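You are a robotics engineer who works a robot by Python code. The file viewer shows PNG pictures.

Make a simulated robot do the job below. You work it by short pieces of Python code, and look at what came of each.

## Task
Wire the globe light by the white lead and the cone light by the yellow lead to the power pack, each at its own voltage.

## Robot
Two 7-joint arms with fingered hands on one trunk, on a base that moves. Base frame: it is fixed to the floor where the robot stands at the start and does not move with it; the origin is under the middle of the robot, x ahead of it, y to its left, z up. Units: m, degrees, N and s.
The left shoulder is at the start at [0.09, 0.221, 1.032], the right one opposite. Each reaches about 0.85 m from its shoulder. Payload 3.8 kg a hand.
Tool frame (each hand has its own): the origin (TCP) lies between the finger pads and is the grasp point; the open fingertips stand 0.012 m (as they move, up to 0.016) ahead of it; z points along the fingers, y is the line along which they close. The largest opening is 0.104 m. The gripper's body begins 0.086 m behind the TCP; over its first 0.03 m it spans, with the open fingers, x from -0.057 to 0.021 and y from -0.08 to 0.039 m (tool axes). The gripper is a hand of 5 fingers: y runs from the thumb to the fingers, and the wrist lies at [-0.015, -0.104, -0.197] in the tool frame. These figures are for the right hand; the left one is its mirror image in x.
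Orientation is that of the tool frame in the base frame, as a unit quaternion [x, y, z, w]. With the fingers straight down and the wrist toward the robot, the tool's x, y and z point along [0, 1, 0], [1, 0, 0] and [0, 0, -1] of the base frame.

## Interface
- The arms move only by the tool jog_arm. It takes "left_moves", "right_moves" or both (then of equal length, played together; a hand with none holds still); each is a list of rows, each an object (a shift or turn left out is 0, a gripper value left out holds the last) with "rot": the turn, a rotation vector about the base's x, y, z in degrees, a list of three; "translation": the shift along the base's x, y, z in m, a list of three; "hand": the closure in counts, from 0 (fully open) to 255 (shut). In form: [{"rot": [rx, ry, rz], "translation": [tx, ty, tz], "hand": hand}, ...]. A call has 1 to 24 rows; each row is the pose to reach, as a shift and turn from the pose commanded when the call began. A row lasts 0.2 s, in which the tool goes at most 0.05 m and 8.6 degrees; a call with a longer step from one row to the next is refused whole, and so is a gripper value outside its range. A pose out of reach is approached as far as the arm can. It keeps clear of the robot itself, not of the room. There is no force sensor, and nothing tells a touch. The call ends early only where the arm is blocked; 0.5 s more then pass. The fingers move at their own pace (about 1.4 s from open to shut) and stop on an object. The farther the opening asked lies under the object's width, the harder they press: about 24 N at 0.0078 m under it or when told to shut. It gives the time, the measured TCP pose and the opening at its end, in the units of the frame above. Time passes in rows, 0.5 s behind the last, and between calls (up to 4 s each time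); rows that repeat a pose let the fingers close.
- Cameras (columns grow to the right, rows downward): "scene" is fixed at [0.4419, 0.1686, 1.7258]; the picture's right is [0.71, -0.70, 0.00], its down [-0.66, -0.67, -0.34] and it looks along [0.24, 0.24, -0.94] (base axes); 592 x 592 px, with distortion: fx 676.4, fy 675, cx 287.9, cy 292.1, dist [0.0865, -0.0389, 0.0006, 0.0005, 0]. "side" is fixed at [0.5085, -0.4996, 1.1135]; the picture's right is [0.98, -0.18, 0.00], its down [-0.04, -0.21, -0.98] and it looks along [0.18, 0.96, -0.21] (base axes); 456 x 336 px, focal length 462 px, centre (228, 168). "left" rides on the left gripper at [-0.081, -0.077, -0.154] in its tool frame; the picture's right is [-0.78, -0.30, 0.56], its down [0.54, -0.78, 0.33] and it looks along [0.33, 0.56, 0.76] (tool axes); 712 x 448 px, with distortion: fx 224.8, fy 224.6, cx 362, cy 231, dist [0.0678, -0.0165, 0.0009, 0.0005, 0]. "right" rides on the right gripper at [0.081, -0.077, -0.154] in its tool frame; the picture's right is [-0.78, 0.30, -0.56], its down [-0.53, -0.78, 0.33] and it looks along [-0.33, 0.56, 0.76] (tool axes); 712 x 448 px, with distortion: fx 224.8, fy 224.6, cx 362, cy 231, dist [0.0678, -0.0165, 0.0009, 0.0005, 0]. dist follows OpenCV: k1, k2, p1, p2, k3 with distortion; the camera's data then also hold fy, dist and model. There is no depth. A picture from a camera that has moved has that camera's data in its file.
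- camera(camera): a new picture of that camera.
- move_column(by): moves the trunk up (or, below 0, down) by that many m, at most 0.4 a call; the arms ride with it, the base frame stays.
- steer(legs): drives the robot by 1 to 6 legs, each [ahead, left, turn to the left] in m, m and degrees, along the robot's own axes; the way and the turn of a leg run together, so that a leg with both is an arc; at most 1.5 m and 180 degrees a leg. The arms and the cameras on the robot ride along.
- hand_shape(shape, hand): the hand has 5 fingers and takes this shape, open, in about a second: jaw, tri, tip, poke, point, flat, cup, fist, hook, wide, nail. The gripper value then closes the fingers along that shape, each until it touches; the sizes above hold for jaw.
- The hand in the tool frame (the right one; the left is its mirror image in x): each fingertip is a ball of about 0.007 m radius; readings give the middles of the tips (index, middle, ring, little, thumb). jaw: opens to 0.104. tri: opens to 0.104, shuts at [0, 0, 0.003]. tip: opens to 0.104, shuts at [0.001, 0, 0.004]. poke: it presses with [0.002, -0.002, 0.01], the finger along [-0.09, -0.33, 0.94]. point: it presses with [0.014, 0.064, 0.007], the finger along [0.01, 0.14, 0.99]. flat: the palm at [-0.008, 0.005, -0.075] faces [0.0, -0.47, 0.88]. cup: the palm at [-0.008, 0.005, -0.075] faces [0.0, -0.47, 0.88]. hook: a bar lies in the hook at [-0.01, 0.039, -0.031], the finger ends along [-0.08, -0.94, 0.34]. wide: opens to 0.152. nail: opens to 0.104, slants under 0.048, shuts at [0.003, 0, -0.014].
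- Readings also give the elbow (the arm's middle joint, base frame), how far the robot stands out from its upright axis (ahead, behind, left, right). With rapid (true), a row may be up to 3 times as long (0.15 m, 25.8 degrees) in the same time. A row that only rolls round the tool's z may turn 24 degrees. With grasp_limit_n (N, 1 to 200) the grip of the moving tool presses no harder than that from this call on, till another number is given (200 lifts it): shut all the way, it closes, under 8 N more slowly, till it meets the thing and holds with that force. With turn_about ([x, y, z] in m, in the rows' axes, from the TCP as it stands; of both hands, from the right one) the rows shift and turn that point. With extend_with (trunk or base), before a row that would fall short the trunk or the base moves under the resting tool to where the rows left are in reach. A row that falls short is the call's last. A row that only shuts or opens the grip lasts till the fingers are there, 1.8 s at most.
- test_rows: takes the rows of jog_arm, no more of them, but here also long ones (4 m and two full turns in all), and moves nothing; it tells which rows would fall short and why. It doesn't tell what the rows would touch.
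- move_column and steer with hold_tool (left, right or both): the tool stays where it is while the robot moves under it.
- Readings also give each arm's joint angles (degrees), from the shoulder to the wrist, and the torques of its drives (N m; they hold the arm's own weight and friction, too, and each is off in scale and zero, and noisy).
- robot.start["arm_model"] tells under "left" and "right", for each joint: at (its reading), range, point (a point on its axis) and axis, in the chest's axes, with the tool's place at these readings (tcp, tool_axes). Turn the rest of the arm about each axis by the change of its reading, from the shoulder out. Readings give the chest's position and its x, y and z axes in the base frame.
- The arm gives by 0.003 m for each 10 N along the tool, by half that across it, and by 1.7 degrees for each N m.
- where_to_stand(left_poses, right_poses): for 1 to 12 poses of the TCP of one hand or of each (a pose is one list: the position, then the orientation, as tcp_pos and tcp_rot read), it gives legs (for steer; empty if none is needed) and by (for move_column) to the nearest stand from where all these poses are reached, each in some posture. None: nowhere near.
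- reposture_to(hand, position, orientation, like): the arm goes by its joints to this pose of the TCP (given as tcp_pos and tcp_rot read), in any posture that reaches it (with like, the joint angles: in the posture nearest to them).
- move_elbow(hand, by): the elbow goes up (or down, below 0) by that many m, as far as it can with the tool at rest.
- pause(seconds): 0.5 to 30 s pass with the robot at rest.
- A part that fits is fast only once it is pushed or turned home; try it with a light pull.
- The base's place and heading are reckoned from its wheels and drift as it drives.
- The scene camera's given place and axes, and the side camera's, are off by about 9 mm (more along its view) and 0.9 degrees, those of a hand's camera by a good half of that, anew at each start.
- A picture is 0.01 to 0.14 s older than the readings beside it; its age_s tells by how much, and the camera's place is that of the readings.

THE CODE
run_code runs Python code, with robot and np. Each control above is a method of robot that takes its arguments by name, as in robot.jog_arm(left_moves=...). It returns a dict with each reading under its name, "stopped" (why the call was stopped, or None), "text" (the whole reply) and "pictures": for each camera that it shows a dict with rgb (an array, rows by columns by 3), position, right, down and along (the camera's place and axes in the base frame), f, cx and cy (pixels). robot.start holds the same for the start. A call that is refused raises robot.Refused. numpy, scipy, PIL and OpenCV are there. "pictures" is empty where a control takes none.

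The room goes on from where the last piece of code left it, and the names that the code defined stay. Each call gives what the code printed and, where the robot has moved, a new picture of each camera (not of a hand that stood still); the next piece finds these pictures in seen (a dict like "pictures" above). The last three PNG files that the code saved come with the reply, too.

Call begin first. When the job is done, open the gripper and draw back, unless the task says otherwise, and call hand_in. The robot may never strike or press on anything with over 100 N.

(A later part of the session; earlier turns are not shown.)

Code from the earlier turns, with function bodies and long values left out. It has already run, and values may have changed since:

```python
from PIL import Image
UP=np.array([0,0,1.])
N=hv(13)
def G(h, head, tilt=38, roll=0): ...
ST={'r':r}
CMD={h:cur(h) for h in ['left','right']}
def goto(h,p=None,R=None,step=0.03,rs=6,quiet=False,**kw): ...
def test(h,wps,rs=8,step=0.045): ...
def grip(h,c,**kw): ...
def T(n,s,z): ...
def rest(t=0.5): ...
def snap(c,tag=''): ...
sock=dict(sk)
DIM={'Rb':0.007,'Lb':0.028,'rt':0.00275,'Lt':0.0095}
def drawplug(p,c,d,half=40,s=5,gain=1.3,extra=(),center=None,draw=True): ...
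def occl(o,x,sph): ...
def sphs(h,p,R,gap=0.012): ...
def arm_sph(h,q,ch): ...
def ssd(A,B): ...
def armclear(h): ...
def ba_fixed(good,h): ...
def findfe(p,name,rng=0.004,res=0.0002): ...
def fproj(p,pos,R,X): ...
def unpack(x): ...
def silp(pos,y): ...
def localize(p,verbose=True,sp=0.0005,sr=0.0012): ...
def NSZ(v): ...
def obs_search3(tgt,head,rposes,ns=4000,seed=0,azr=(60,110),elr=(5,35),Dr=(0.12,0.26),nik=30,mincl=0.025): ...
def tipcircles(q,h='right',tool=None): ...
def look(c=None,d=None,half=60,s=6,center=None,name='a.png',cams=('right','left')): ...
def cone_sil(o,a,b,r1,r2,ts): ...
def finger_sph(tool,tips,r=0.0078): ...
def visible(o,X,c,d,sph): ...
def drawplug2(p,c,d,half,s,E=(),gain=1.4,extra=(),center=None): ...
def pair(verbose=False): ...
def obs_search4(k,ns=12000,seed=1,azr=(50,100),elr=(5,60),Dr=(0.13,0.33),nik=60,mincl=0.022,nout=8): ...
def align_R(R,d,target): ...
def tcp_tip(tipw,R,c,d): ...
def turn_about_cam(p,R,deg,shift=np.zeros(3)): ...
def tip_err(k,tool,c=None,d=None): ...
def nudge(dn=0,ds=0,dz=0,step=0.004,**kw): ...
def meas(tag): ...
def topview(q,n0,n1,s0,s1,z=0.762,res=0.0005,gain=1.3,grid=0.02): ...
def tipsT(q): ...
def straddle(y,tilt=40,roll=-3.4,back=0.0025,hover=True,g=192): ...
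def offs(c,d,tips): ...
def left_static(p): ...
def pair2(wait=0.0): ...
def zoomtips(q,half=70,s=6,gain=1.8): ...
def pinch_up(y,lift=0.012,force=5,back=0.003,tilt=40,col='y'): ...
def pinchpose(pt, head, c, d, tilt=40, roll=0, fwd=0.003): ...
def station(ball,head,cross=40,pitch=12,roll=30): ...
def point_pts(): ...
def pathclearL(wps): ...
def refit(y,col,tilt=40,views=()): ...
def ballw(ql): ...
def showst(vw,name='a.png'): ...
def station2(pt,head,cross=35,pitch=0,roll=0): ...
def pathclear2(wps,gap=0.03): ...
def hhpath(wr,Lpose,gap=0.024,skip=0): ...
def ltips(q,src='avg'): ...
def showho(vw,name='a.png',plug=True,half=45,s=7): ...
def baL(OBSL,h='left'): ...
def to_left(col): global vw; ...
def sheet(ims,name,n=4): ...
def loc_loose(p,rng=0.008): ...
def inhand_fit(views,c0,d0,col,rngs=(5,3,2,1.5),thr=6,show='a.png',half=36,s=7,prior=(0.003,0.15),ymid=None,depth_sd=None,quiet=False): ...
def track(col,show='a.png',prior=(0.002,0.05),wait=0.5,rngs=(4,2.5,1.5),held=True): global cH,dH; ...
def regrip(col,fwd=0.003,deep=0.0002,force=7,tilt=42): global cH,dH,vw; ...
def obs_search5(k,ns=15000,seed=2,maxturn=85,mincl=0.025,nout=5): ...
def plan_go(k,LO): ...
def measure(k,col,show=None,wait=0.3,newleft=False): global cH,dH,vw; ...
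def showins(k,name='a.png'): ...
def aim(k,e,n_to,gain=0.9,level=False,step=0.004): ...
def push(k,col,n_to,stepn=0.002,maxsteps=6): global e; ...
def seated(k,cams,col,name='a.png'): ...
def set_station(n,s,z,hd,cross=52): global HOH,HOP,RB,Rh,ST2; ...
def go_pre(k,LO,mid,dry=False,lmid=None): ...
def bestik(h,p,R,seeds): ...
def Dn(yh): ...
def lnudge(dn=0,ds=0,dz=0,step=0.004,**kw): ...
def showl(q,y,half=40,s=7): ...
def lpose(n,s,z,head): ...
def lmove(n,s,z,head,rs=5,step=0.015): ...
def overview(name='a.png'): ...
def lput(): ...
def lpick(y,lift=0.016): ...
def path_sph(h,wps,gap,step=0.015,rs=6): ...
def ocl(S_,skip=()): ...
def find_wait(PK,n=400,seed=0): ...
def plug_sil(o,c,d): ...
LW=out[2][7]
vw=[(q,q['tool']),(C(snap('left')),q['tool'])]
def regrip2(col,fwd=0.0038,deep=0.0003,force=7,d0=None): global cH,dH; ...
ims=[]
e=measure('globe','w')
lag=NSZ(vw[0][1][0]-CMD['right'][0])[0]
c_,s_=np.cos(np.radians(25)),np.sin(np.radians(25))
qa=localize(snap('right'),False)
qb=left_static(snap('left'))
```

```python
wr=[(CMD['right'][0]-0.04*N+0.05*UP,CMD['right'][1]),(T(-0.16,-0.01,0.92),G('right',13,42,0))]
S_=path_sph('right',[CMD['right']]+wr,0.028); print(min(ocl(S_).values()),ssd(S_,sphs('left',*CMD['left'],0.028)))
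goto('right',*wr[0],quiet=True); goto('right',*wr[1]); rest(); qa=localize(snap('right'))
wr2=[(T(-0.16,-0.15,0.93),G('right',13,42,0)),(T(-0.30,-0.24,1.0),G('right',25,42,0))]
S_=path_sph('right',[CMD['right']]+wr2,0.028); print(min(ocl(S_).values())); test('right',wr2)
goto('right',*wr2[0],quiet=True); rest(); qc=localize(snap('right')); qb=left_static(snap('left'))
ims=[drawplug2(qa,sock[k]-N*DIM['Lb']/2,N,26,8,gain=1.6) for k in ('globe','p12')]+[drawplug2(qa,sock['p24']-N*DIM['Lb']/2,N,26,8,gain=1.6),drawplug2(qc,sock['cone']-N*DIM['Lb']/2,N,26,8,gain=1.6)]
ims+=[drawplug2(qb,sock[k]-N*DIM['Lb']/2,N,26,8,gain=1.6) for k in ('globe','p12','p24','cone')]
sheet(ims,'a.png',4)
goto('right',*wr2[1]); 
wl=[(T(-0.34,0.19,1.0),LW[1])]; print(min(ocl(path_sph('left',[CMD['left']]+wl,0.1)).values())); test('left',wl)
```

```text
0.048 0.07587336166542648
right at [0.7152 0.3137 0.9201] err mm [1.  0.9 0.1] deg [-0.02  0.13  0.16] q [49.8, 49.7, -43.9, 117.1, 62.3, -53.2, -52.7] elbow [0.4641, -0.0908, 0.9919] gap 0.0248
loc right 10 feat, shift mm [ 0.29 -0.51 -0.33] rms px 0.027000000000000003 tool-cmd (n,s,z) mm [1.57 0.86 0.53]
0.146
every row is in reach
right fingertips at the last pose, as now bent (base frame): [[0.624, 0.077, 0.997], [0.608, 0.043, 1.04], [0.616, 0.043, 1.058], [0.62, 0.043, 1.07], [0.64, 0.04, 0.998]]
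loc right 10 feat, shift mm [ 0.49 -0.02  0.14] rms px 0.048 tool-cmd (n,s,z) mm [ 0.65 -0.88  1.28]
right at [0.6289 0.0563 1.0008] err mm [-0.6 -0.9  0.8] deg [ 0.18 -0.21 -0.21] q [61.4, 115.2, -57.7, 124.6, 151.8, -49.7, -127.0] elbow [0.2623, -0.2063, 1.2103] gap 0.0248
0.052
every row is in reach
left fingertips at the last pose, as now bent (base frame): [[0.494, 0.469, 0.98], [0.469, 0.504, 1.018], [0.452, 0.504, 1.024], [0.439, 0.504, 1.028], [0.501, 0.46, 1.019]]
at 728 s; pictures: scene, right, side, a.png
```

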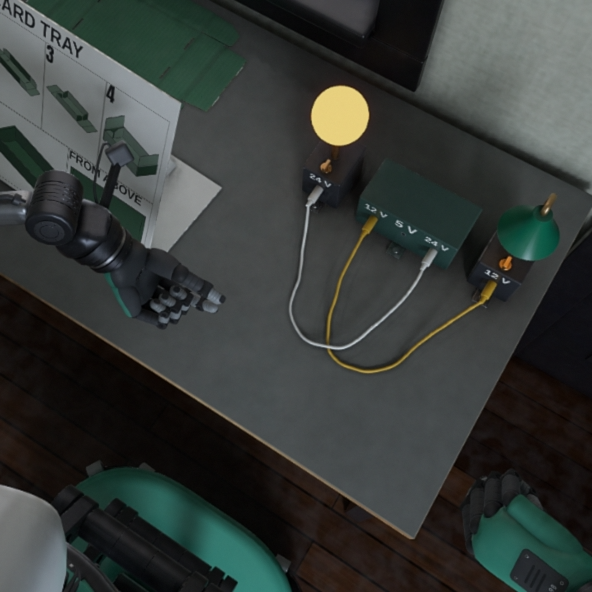

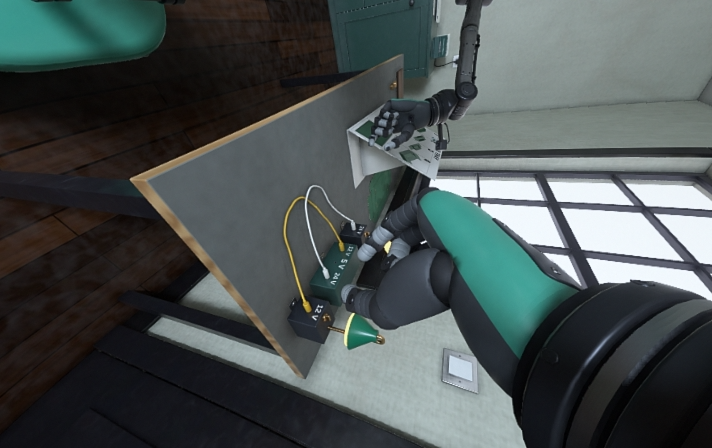

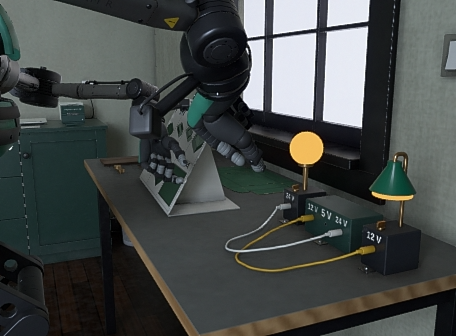

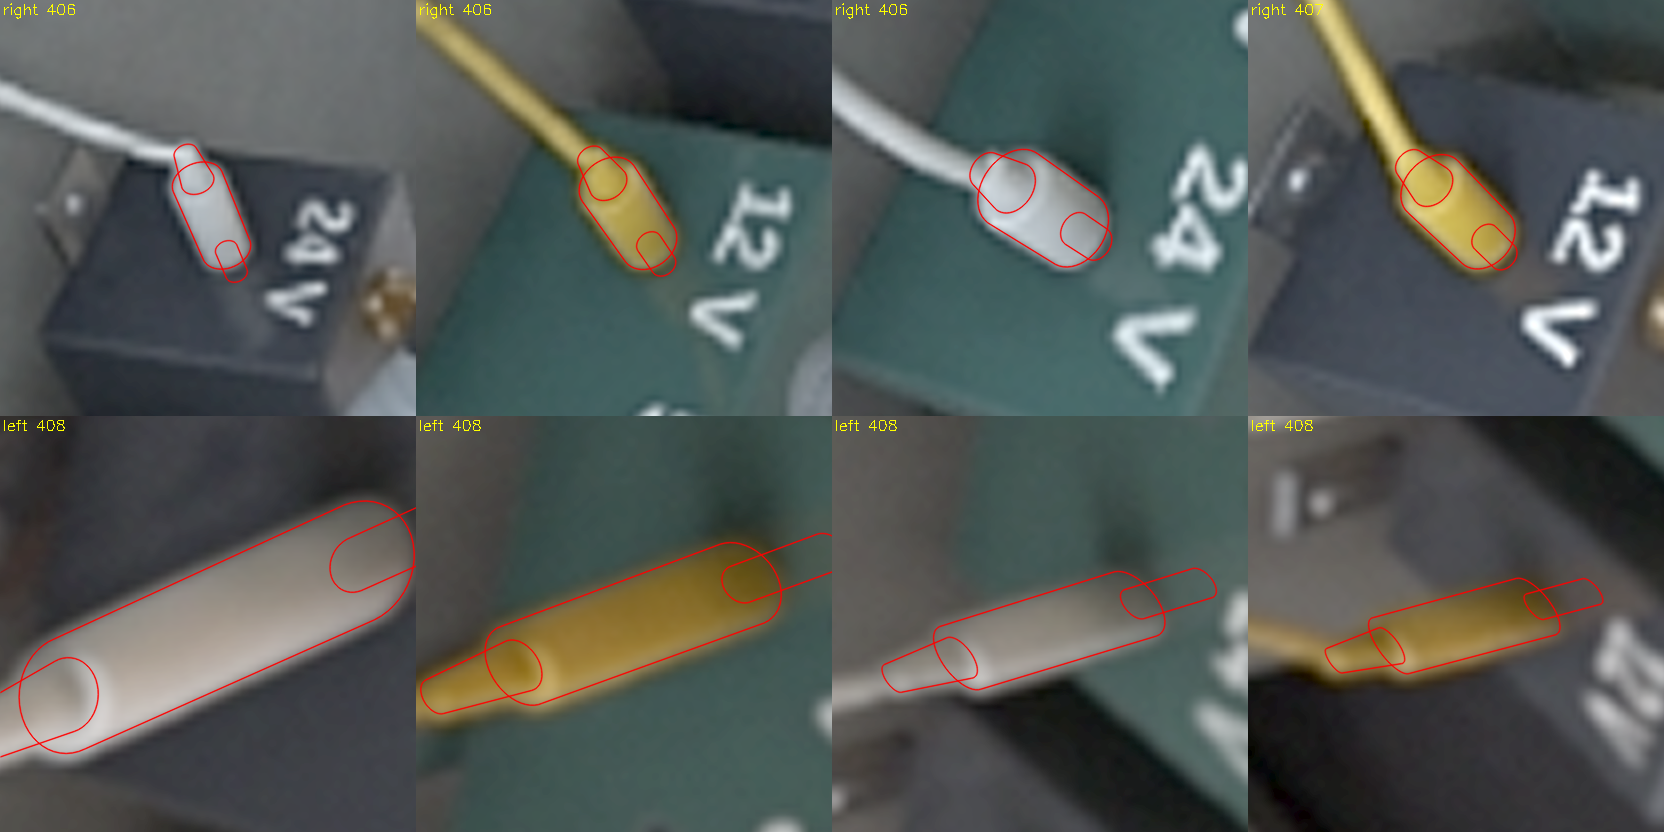

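```python
goto('left',*wl[0]); grip('left',0,grasp_limit_n=200); grip('right',0,grasp_limit_n=200); rest(8)
sc=snap('scene'); sd_=snap('side'); s0=robot.start['pictures']
a=np.hstack([s0['scene']['rgb'],sc['rgb']]); Image.fromarray(a).resize((1776,888),Image.LANCZOS).save('a.png')
b=np.hstack([s0['side']['rgb'][100:320,130:456],sd_['rgb'][100:320,130:456]]); Image.fromarray(b).resize((1630,550),Image.LANCZOS).save('b.png')
```

```text
left at [0.4936 0.4674 1.0009] err mm [-0.2  0.2  0.9] deg [-0.28  0.22  0.12] q [72.6, 83.5, -58.5, 138.6, 110.8, -63.7, 153.9] elbow [0.1553, 0.8068, 1.1232] gap 0.0269
left gap 0.098 tips [0.0003, 0.0576, 0.0021] [-0.0006, -0.0587, 0.0009] None
right gap 0.0927 tips [0.0002, 0.0591, 0.0022] [0.0003, -0.0591, 0.0022] None
at 749 s; pictures: scene, right, left, side, a.png, b.png
```

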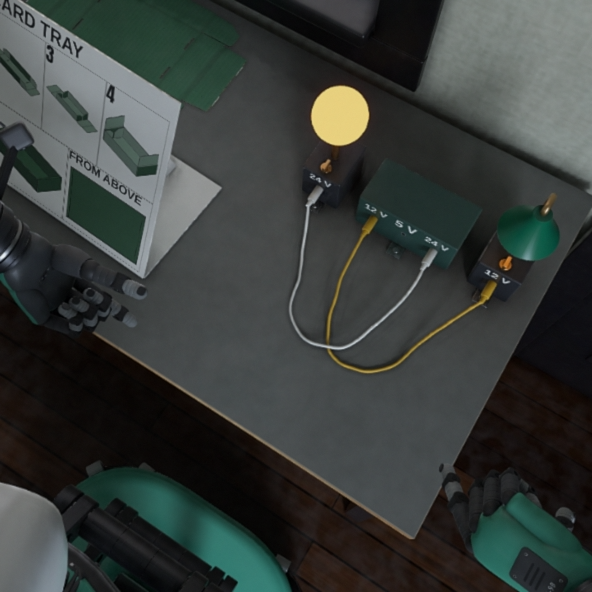

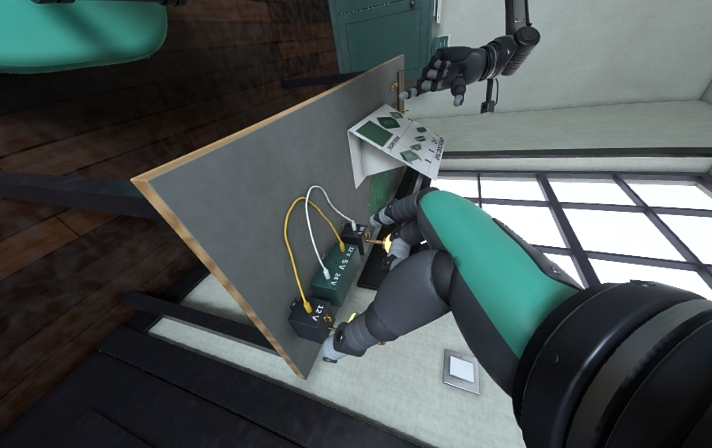

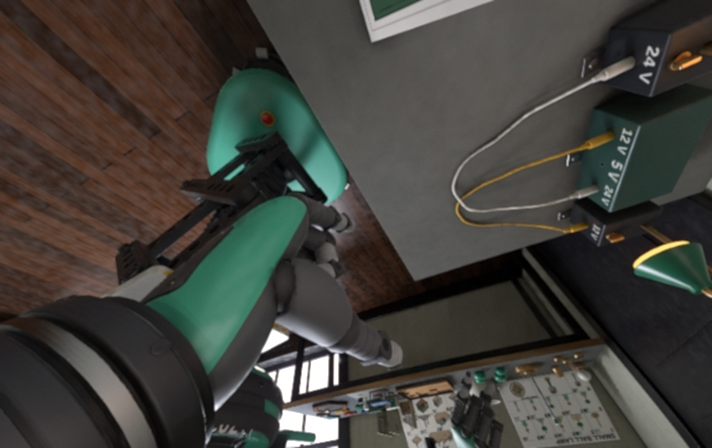

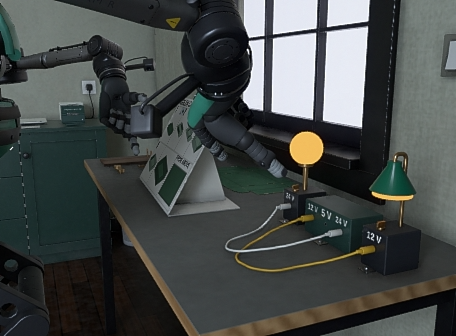

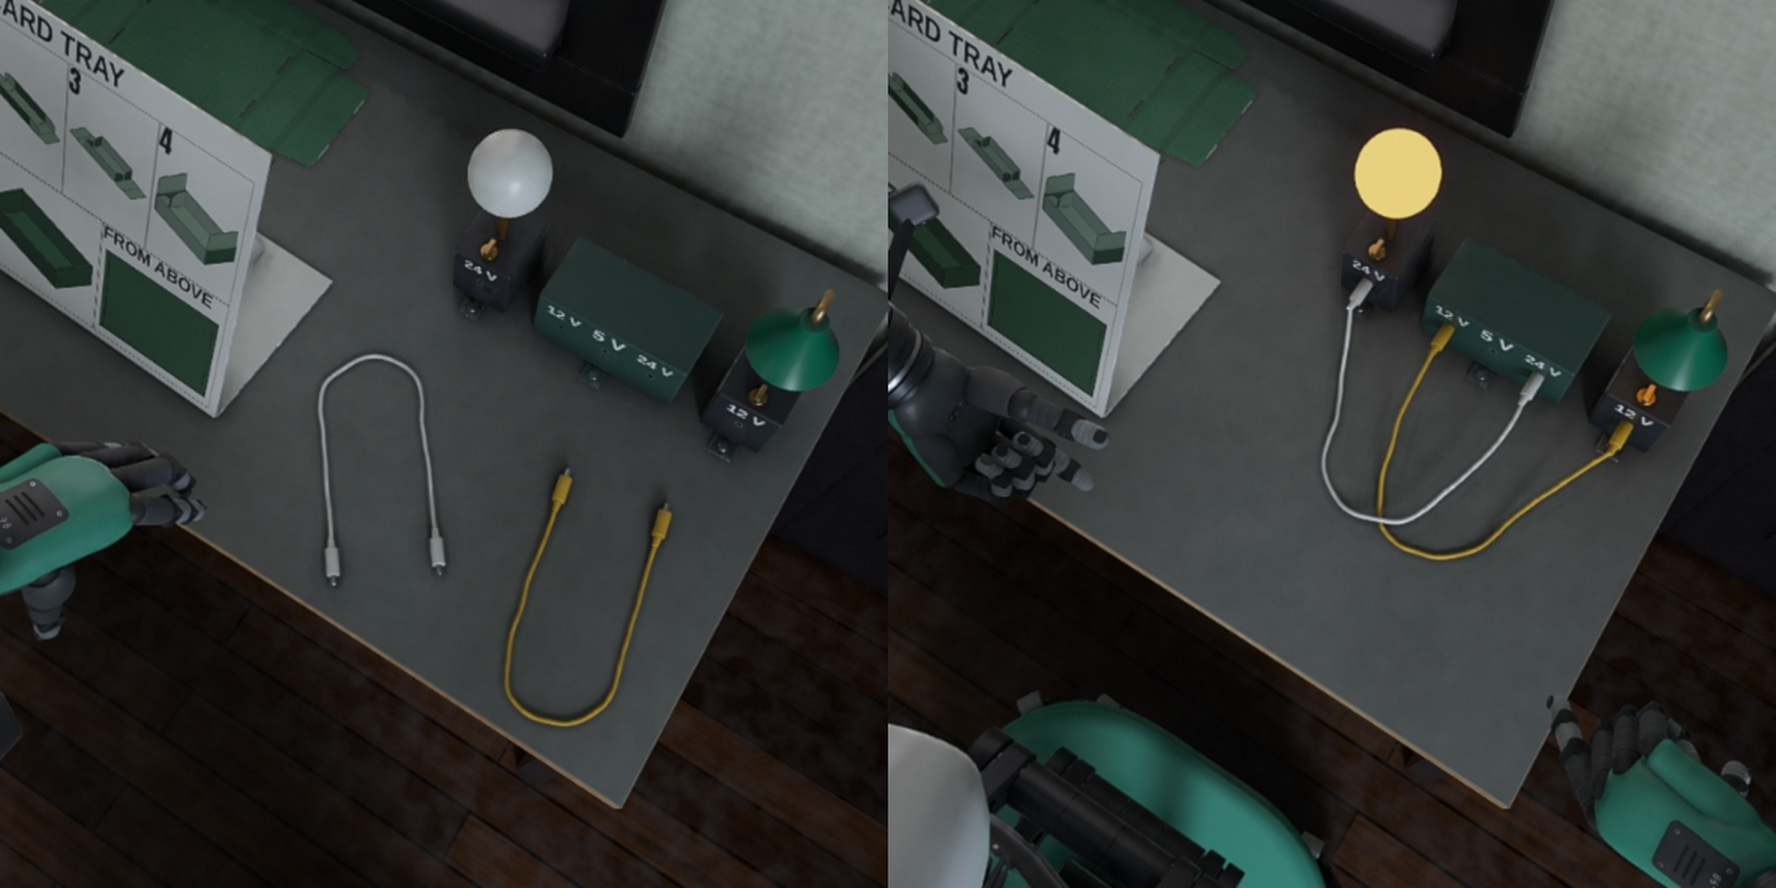

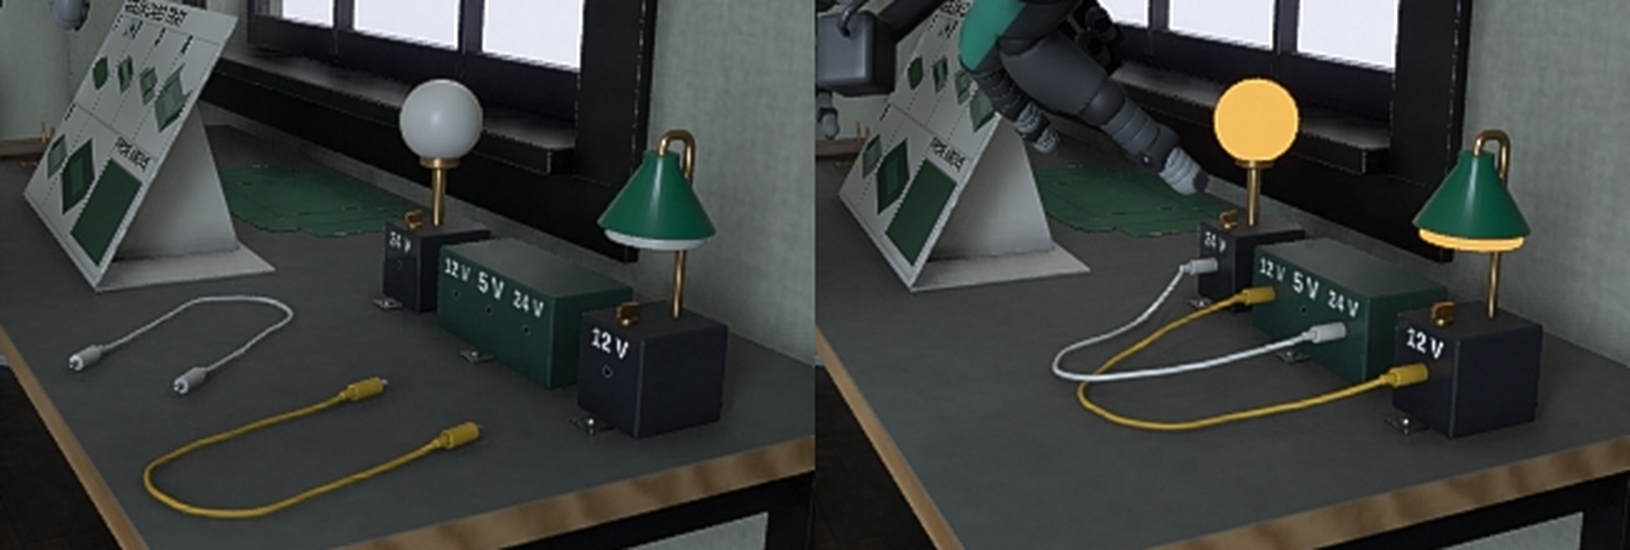

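Request:
hand_in()

```text
Handed in.
```

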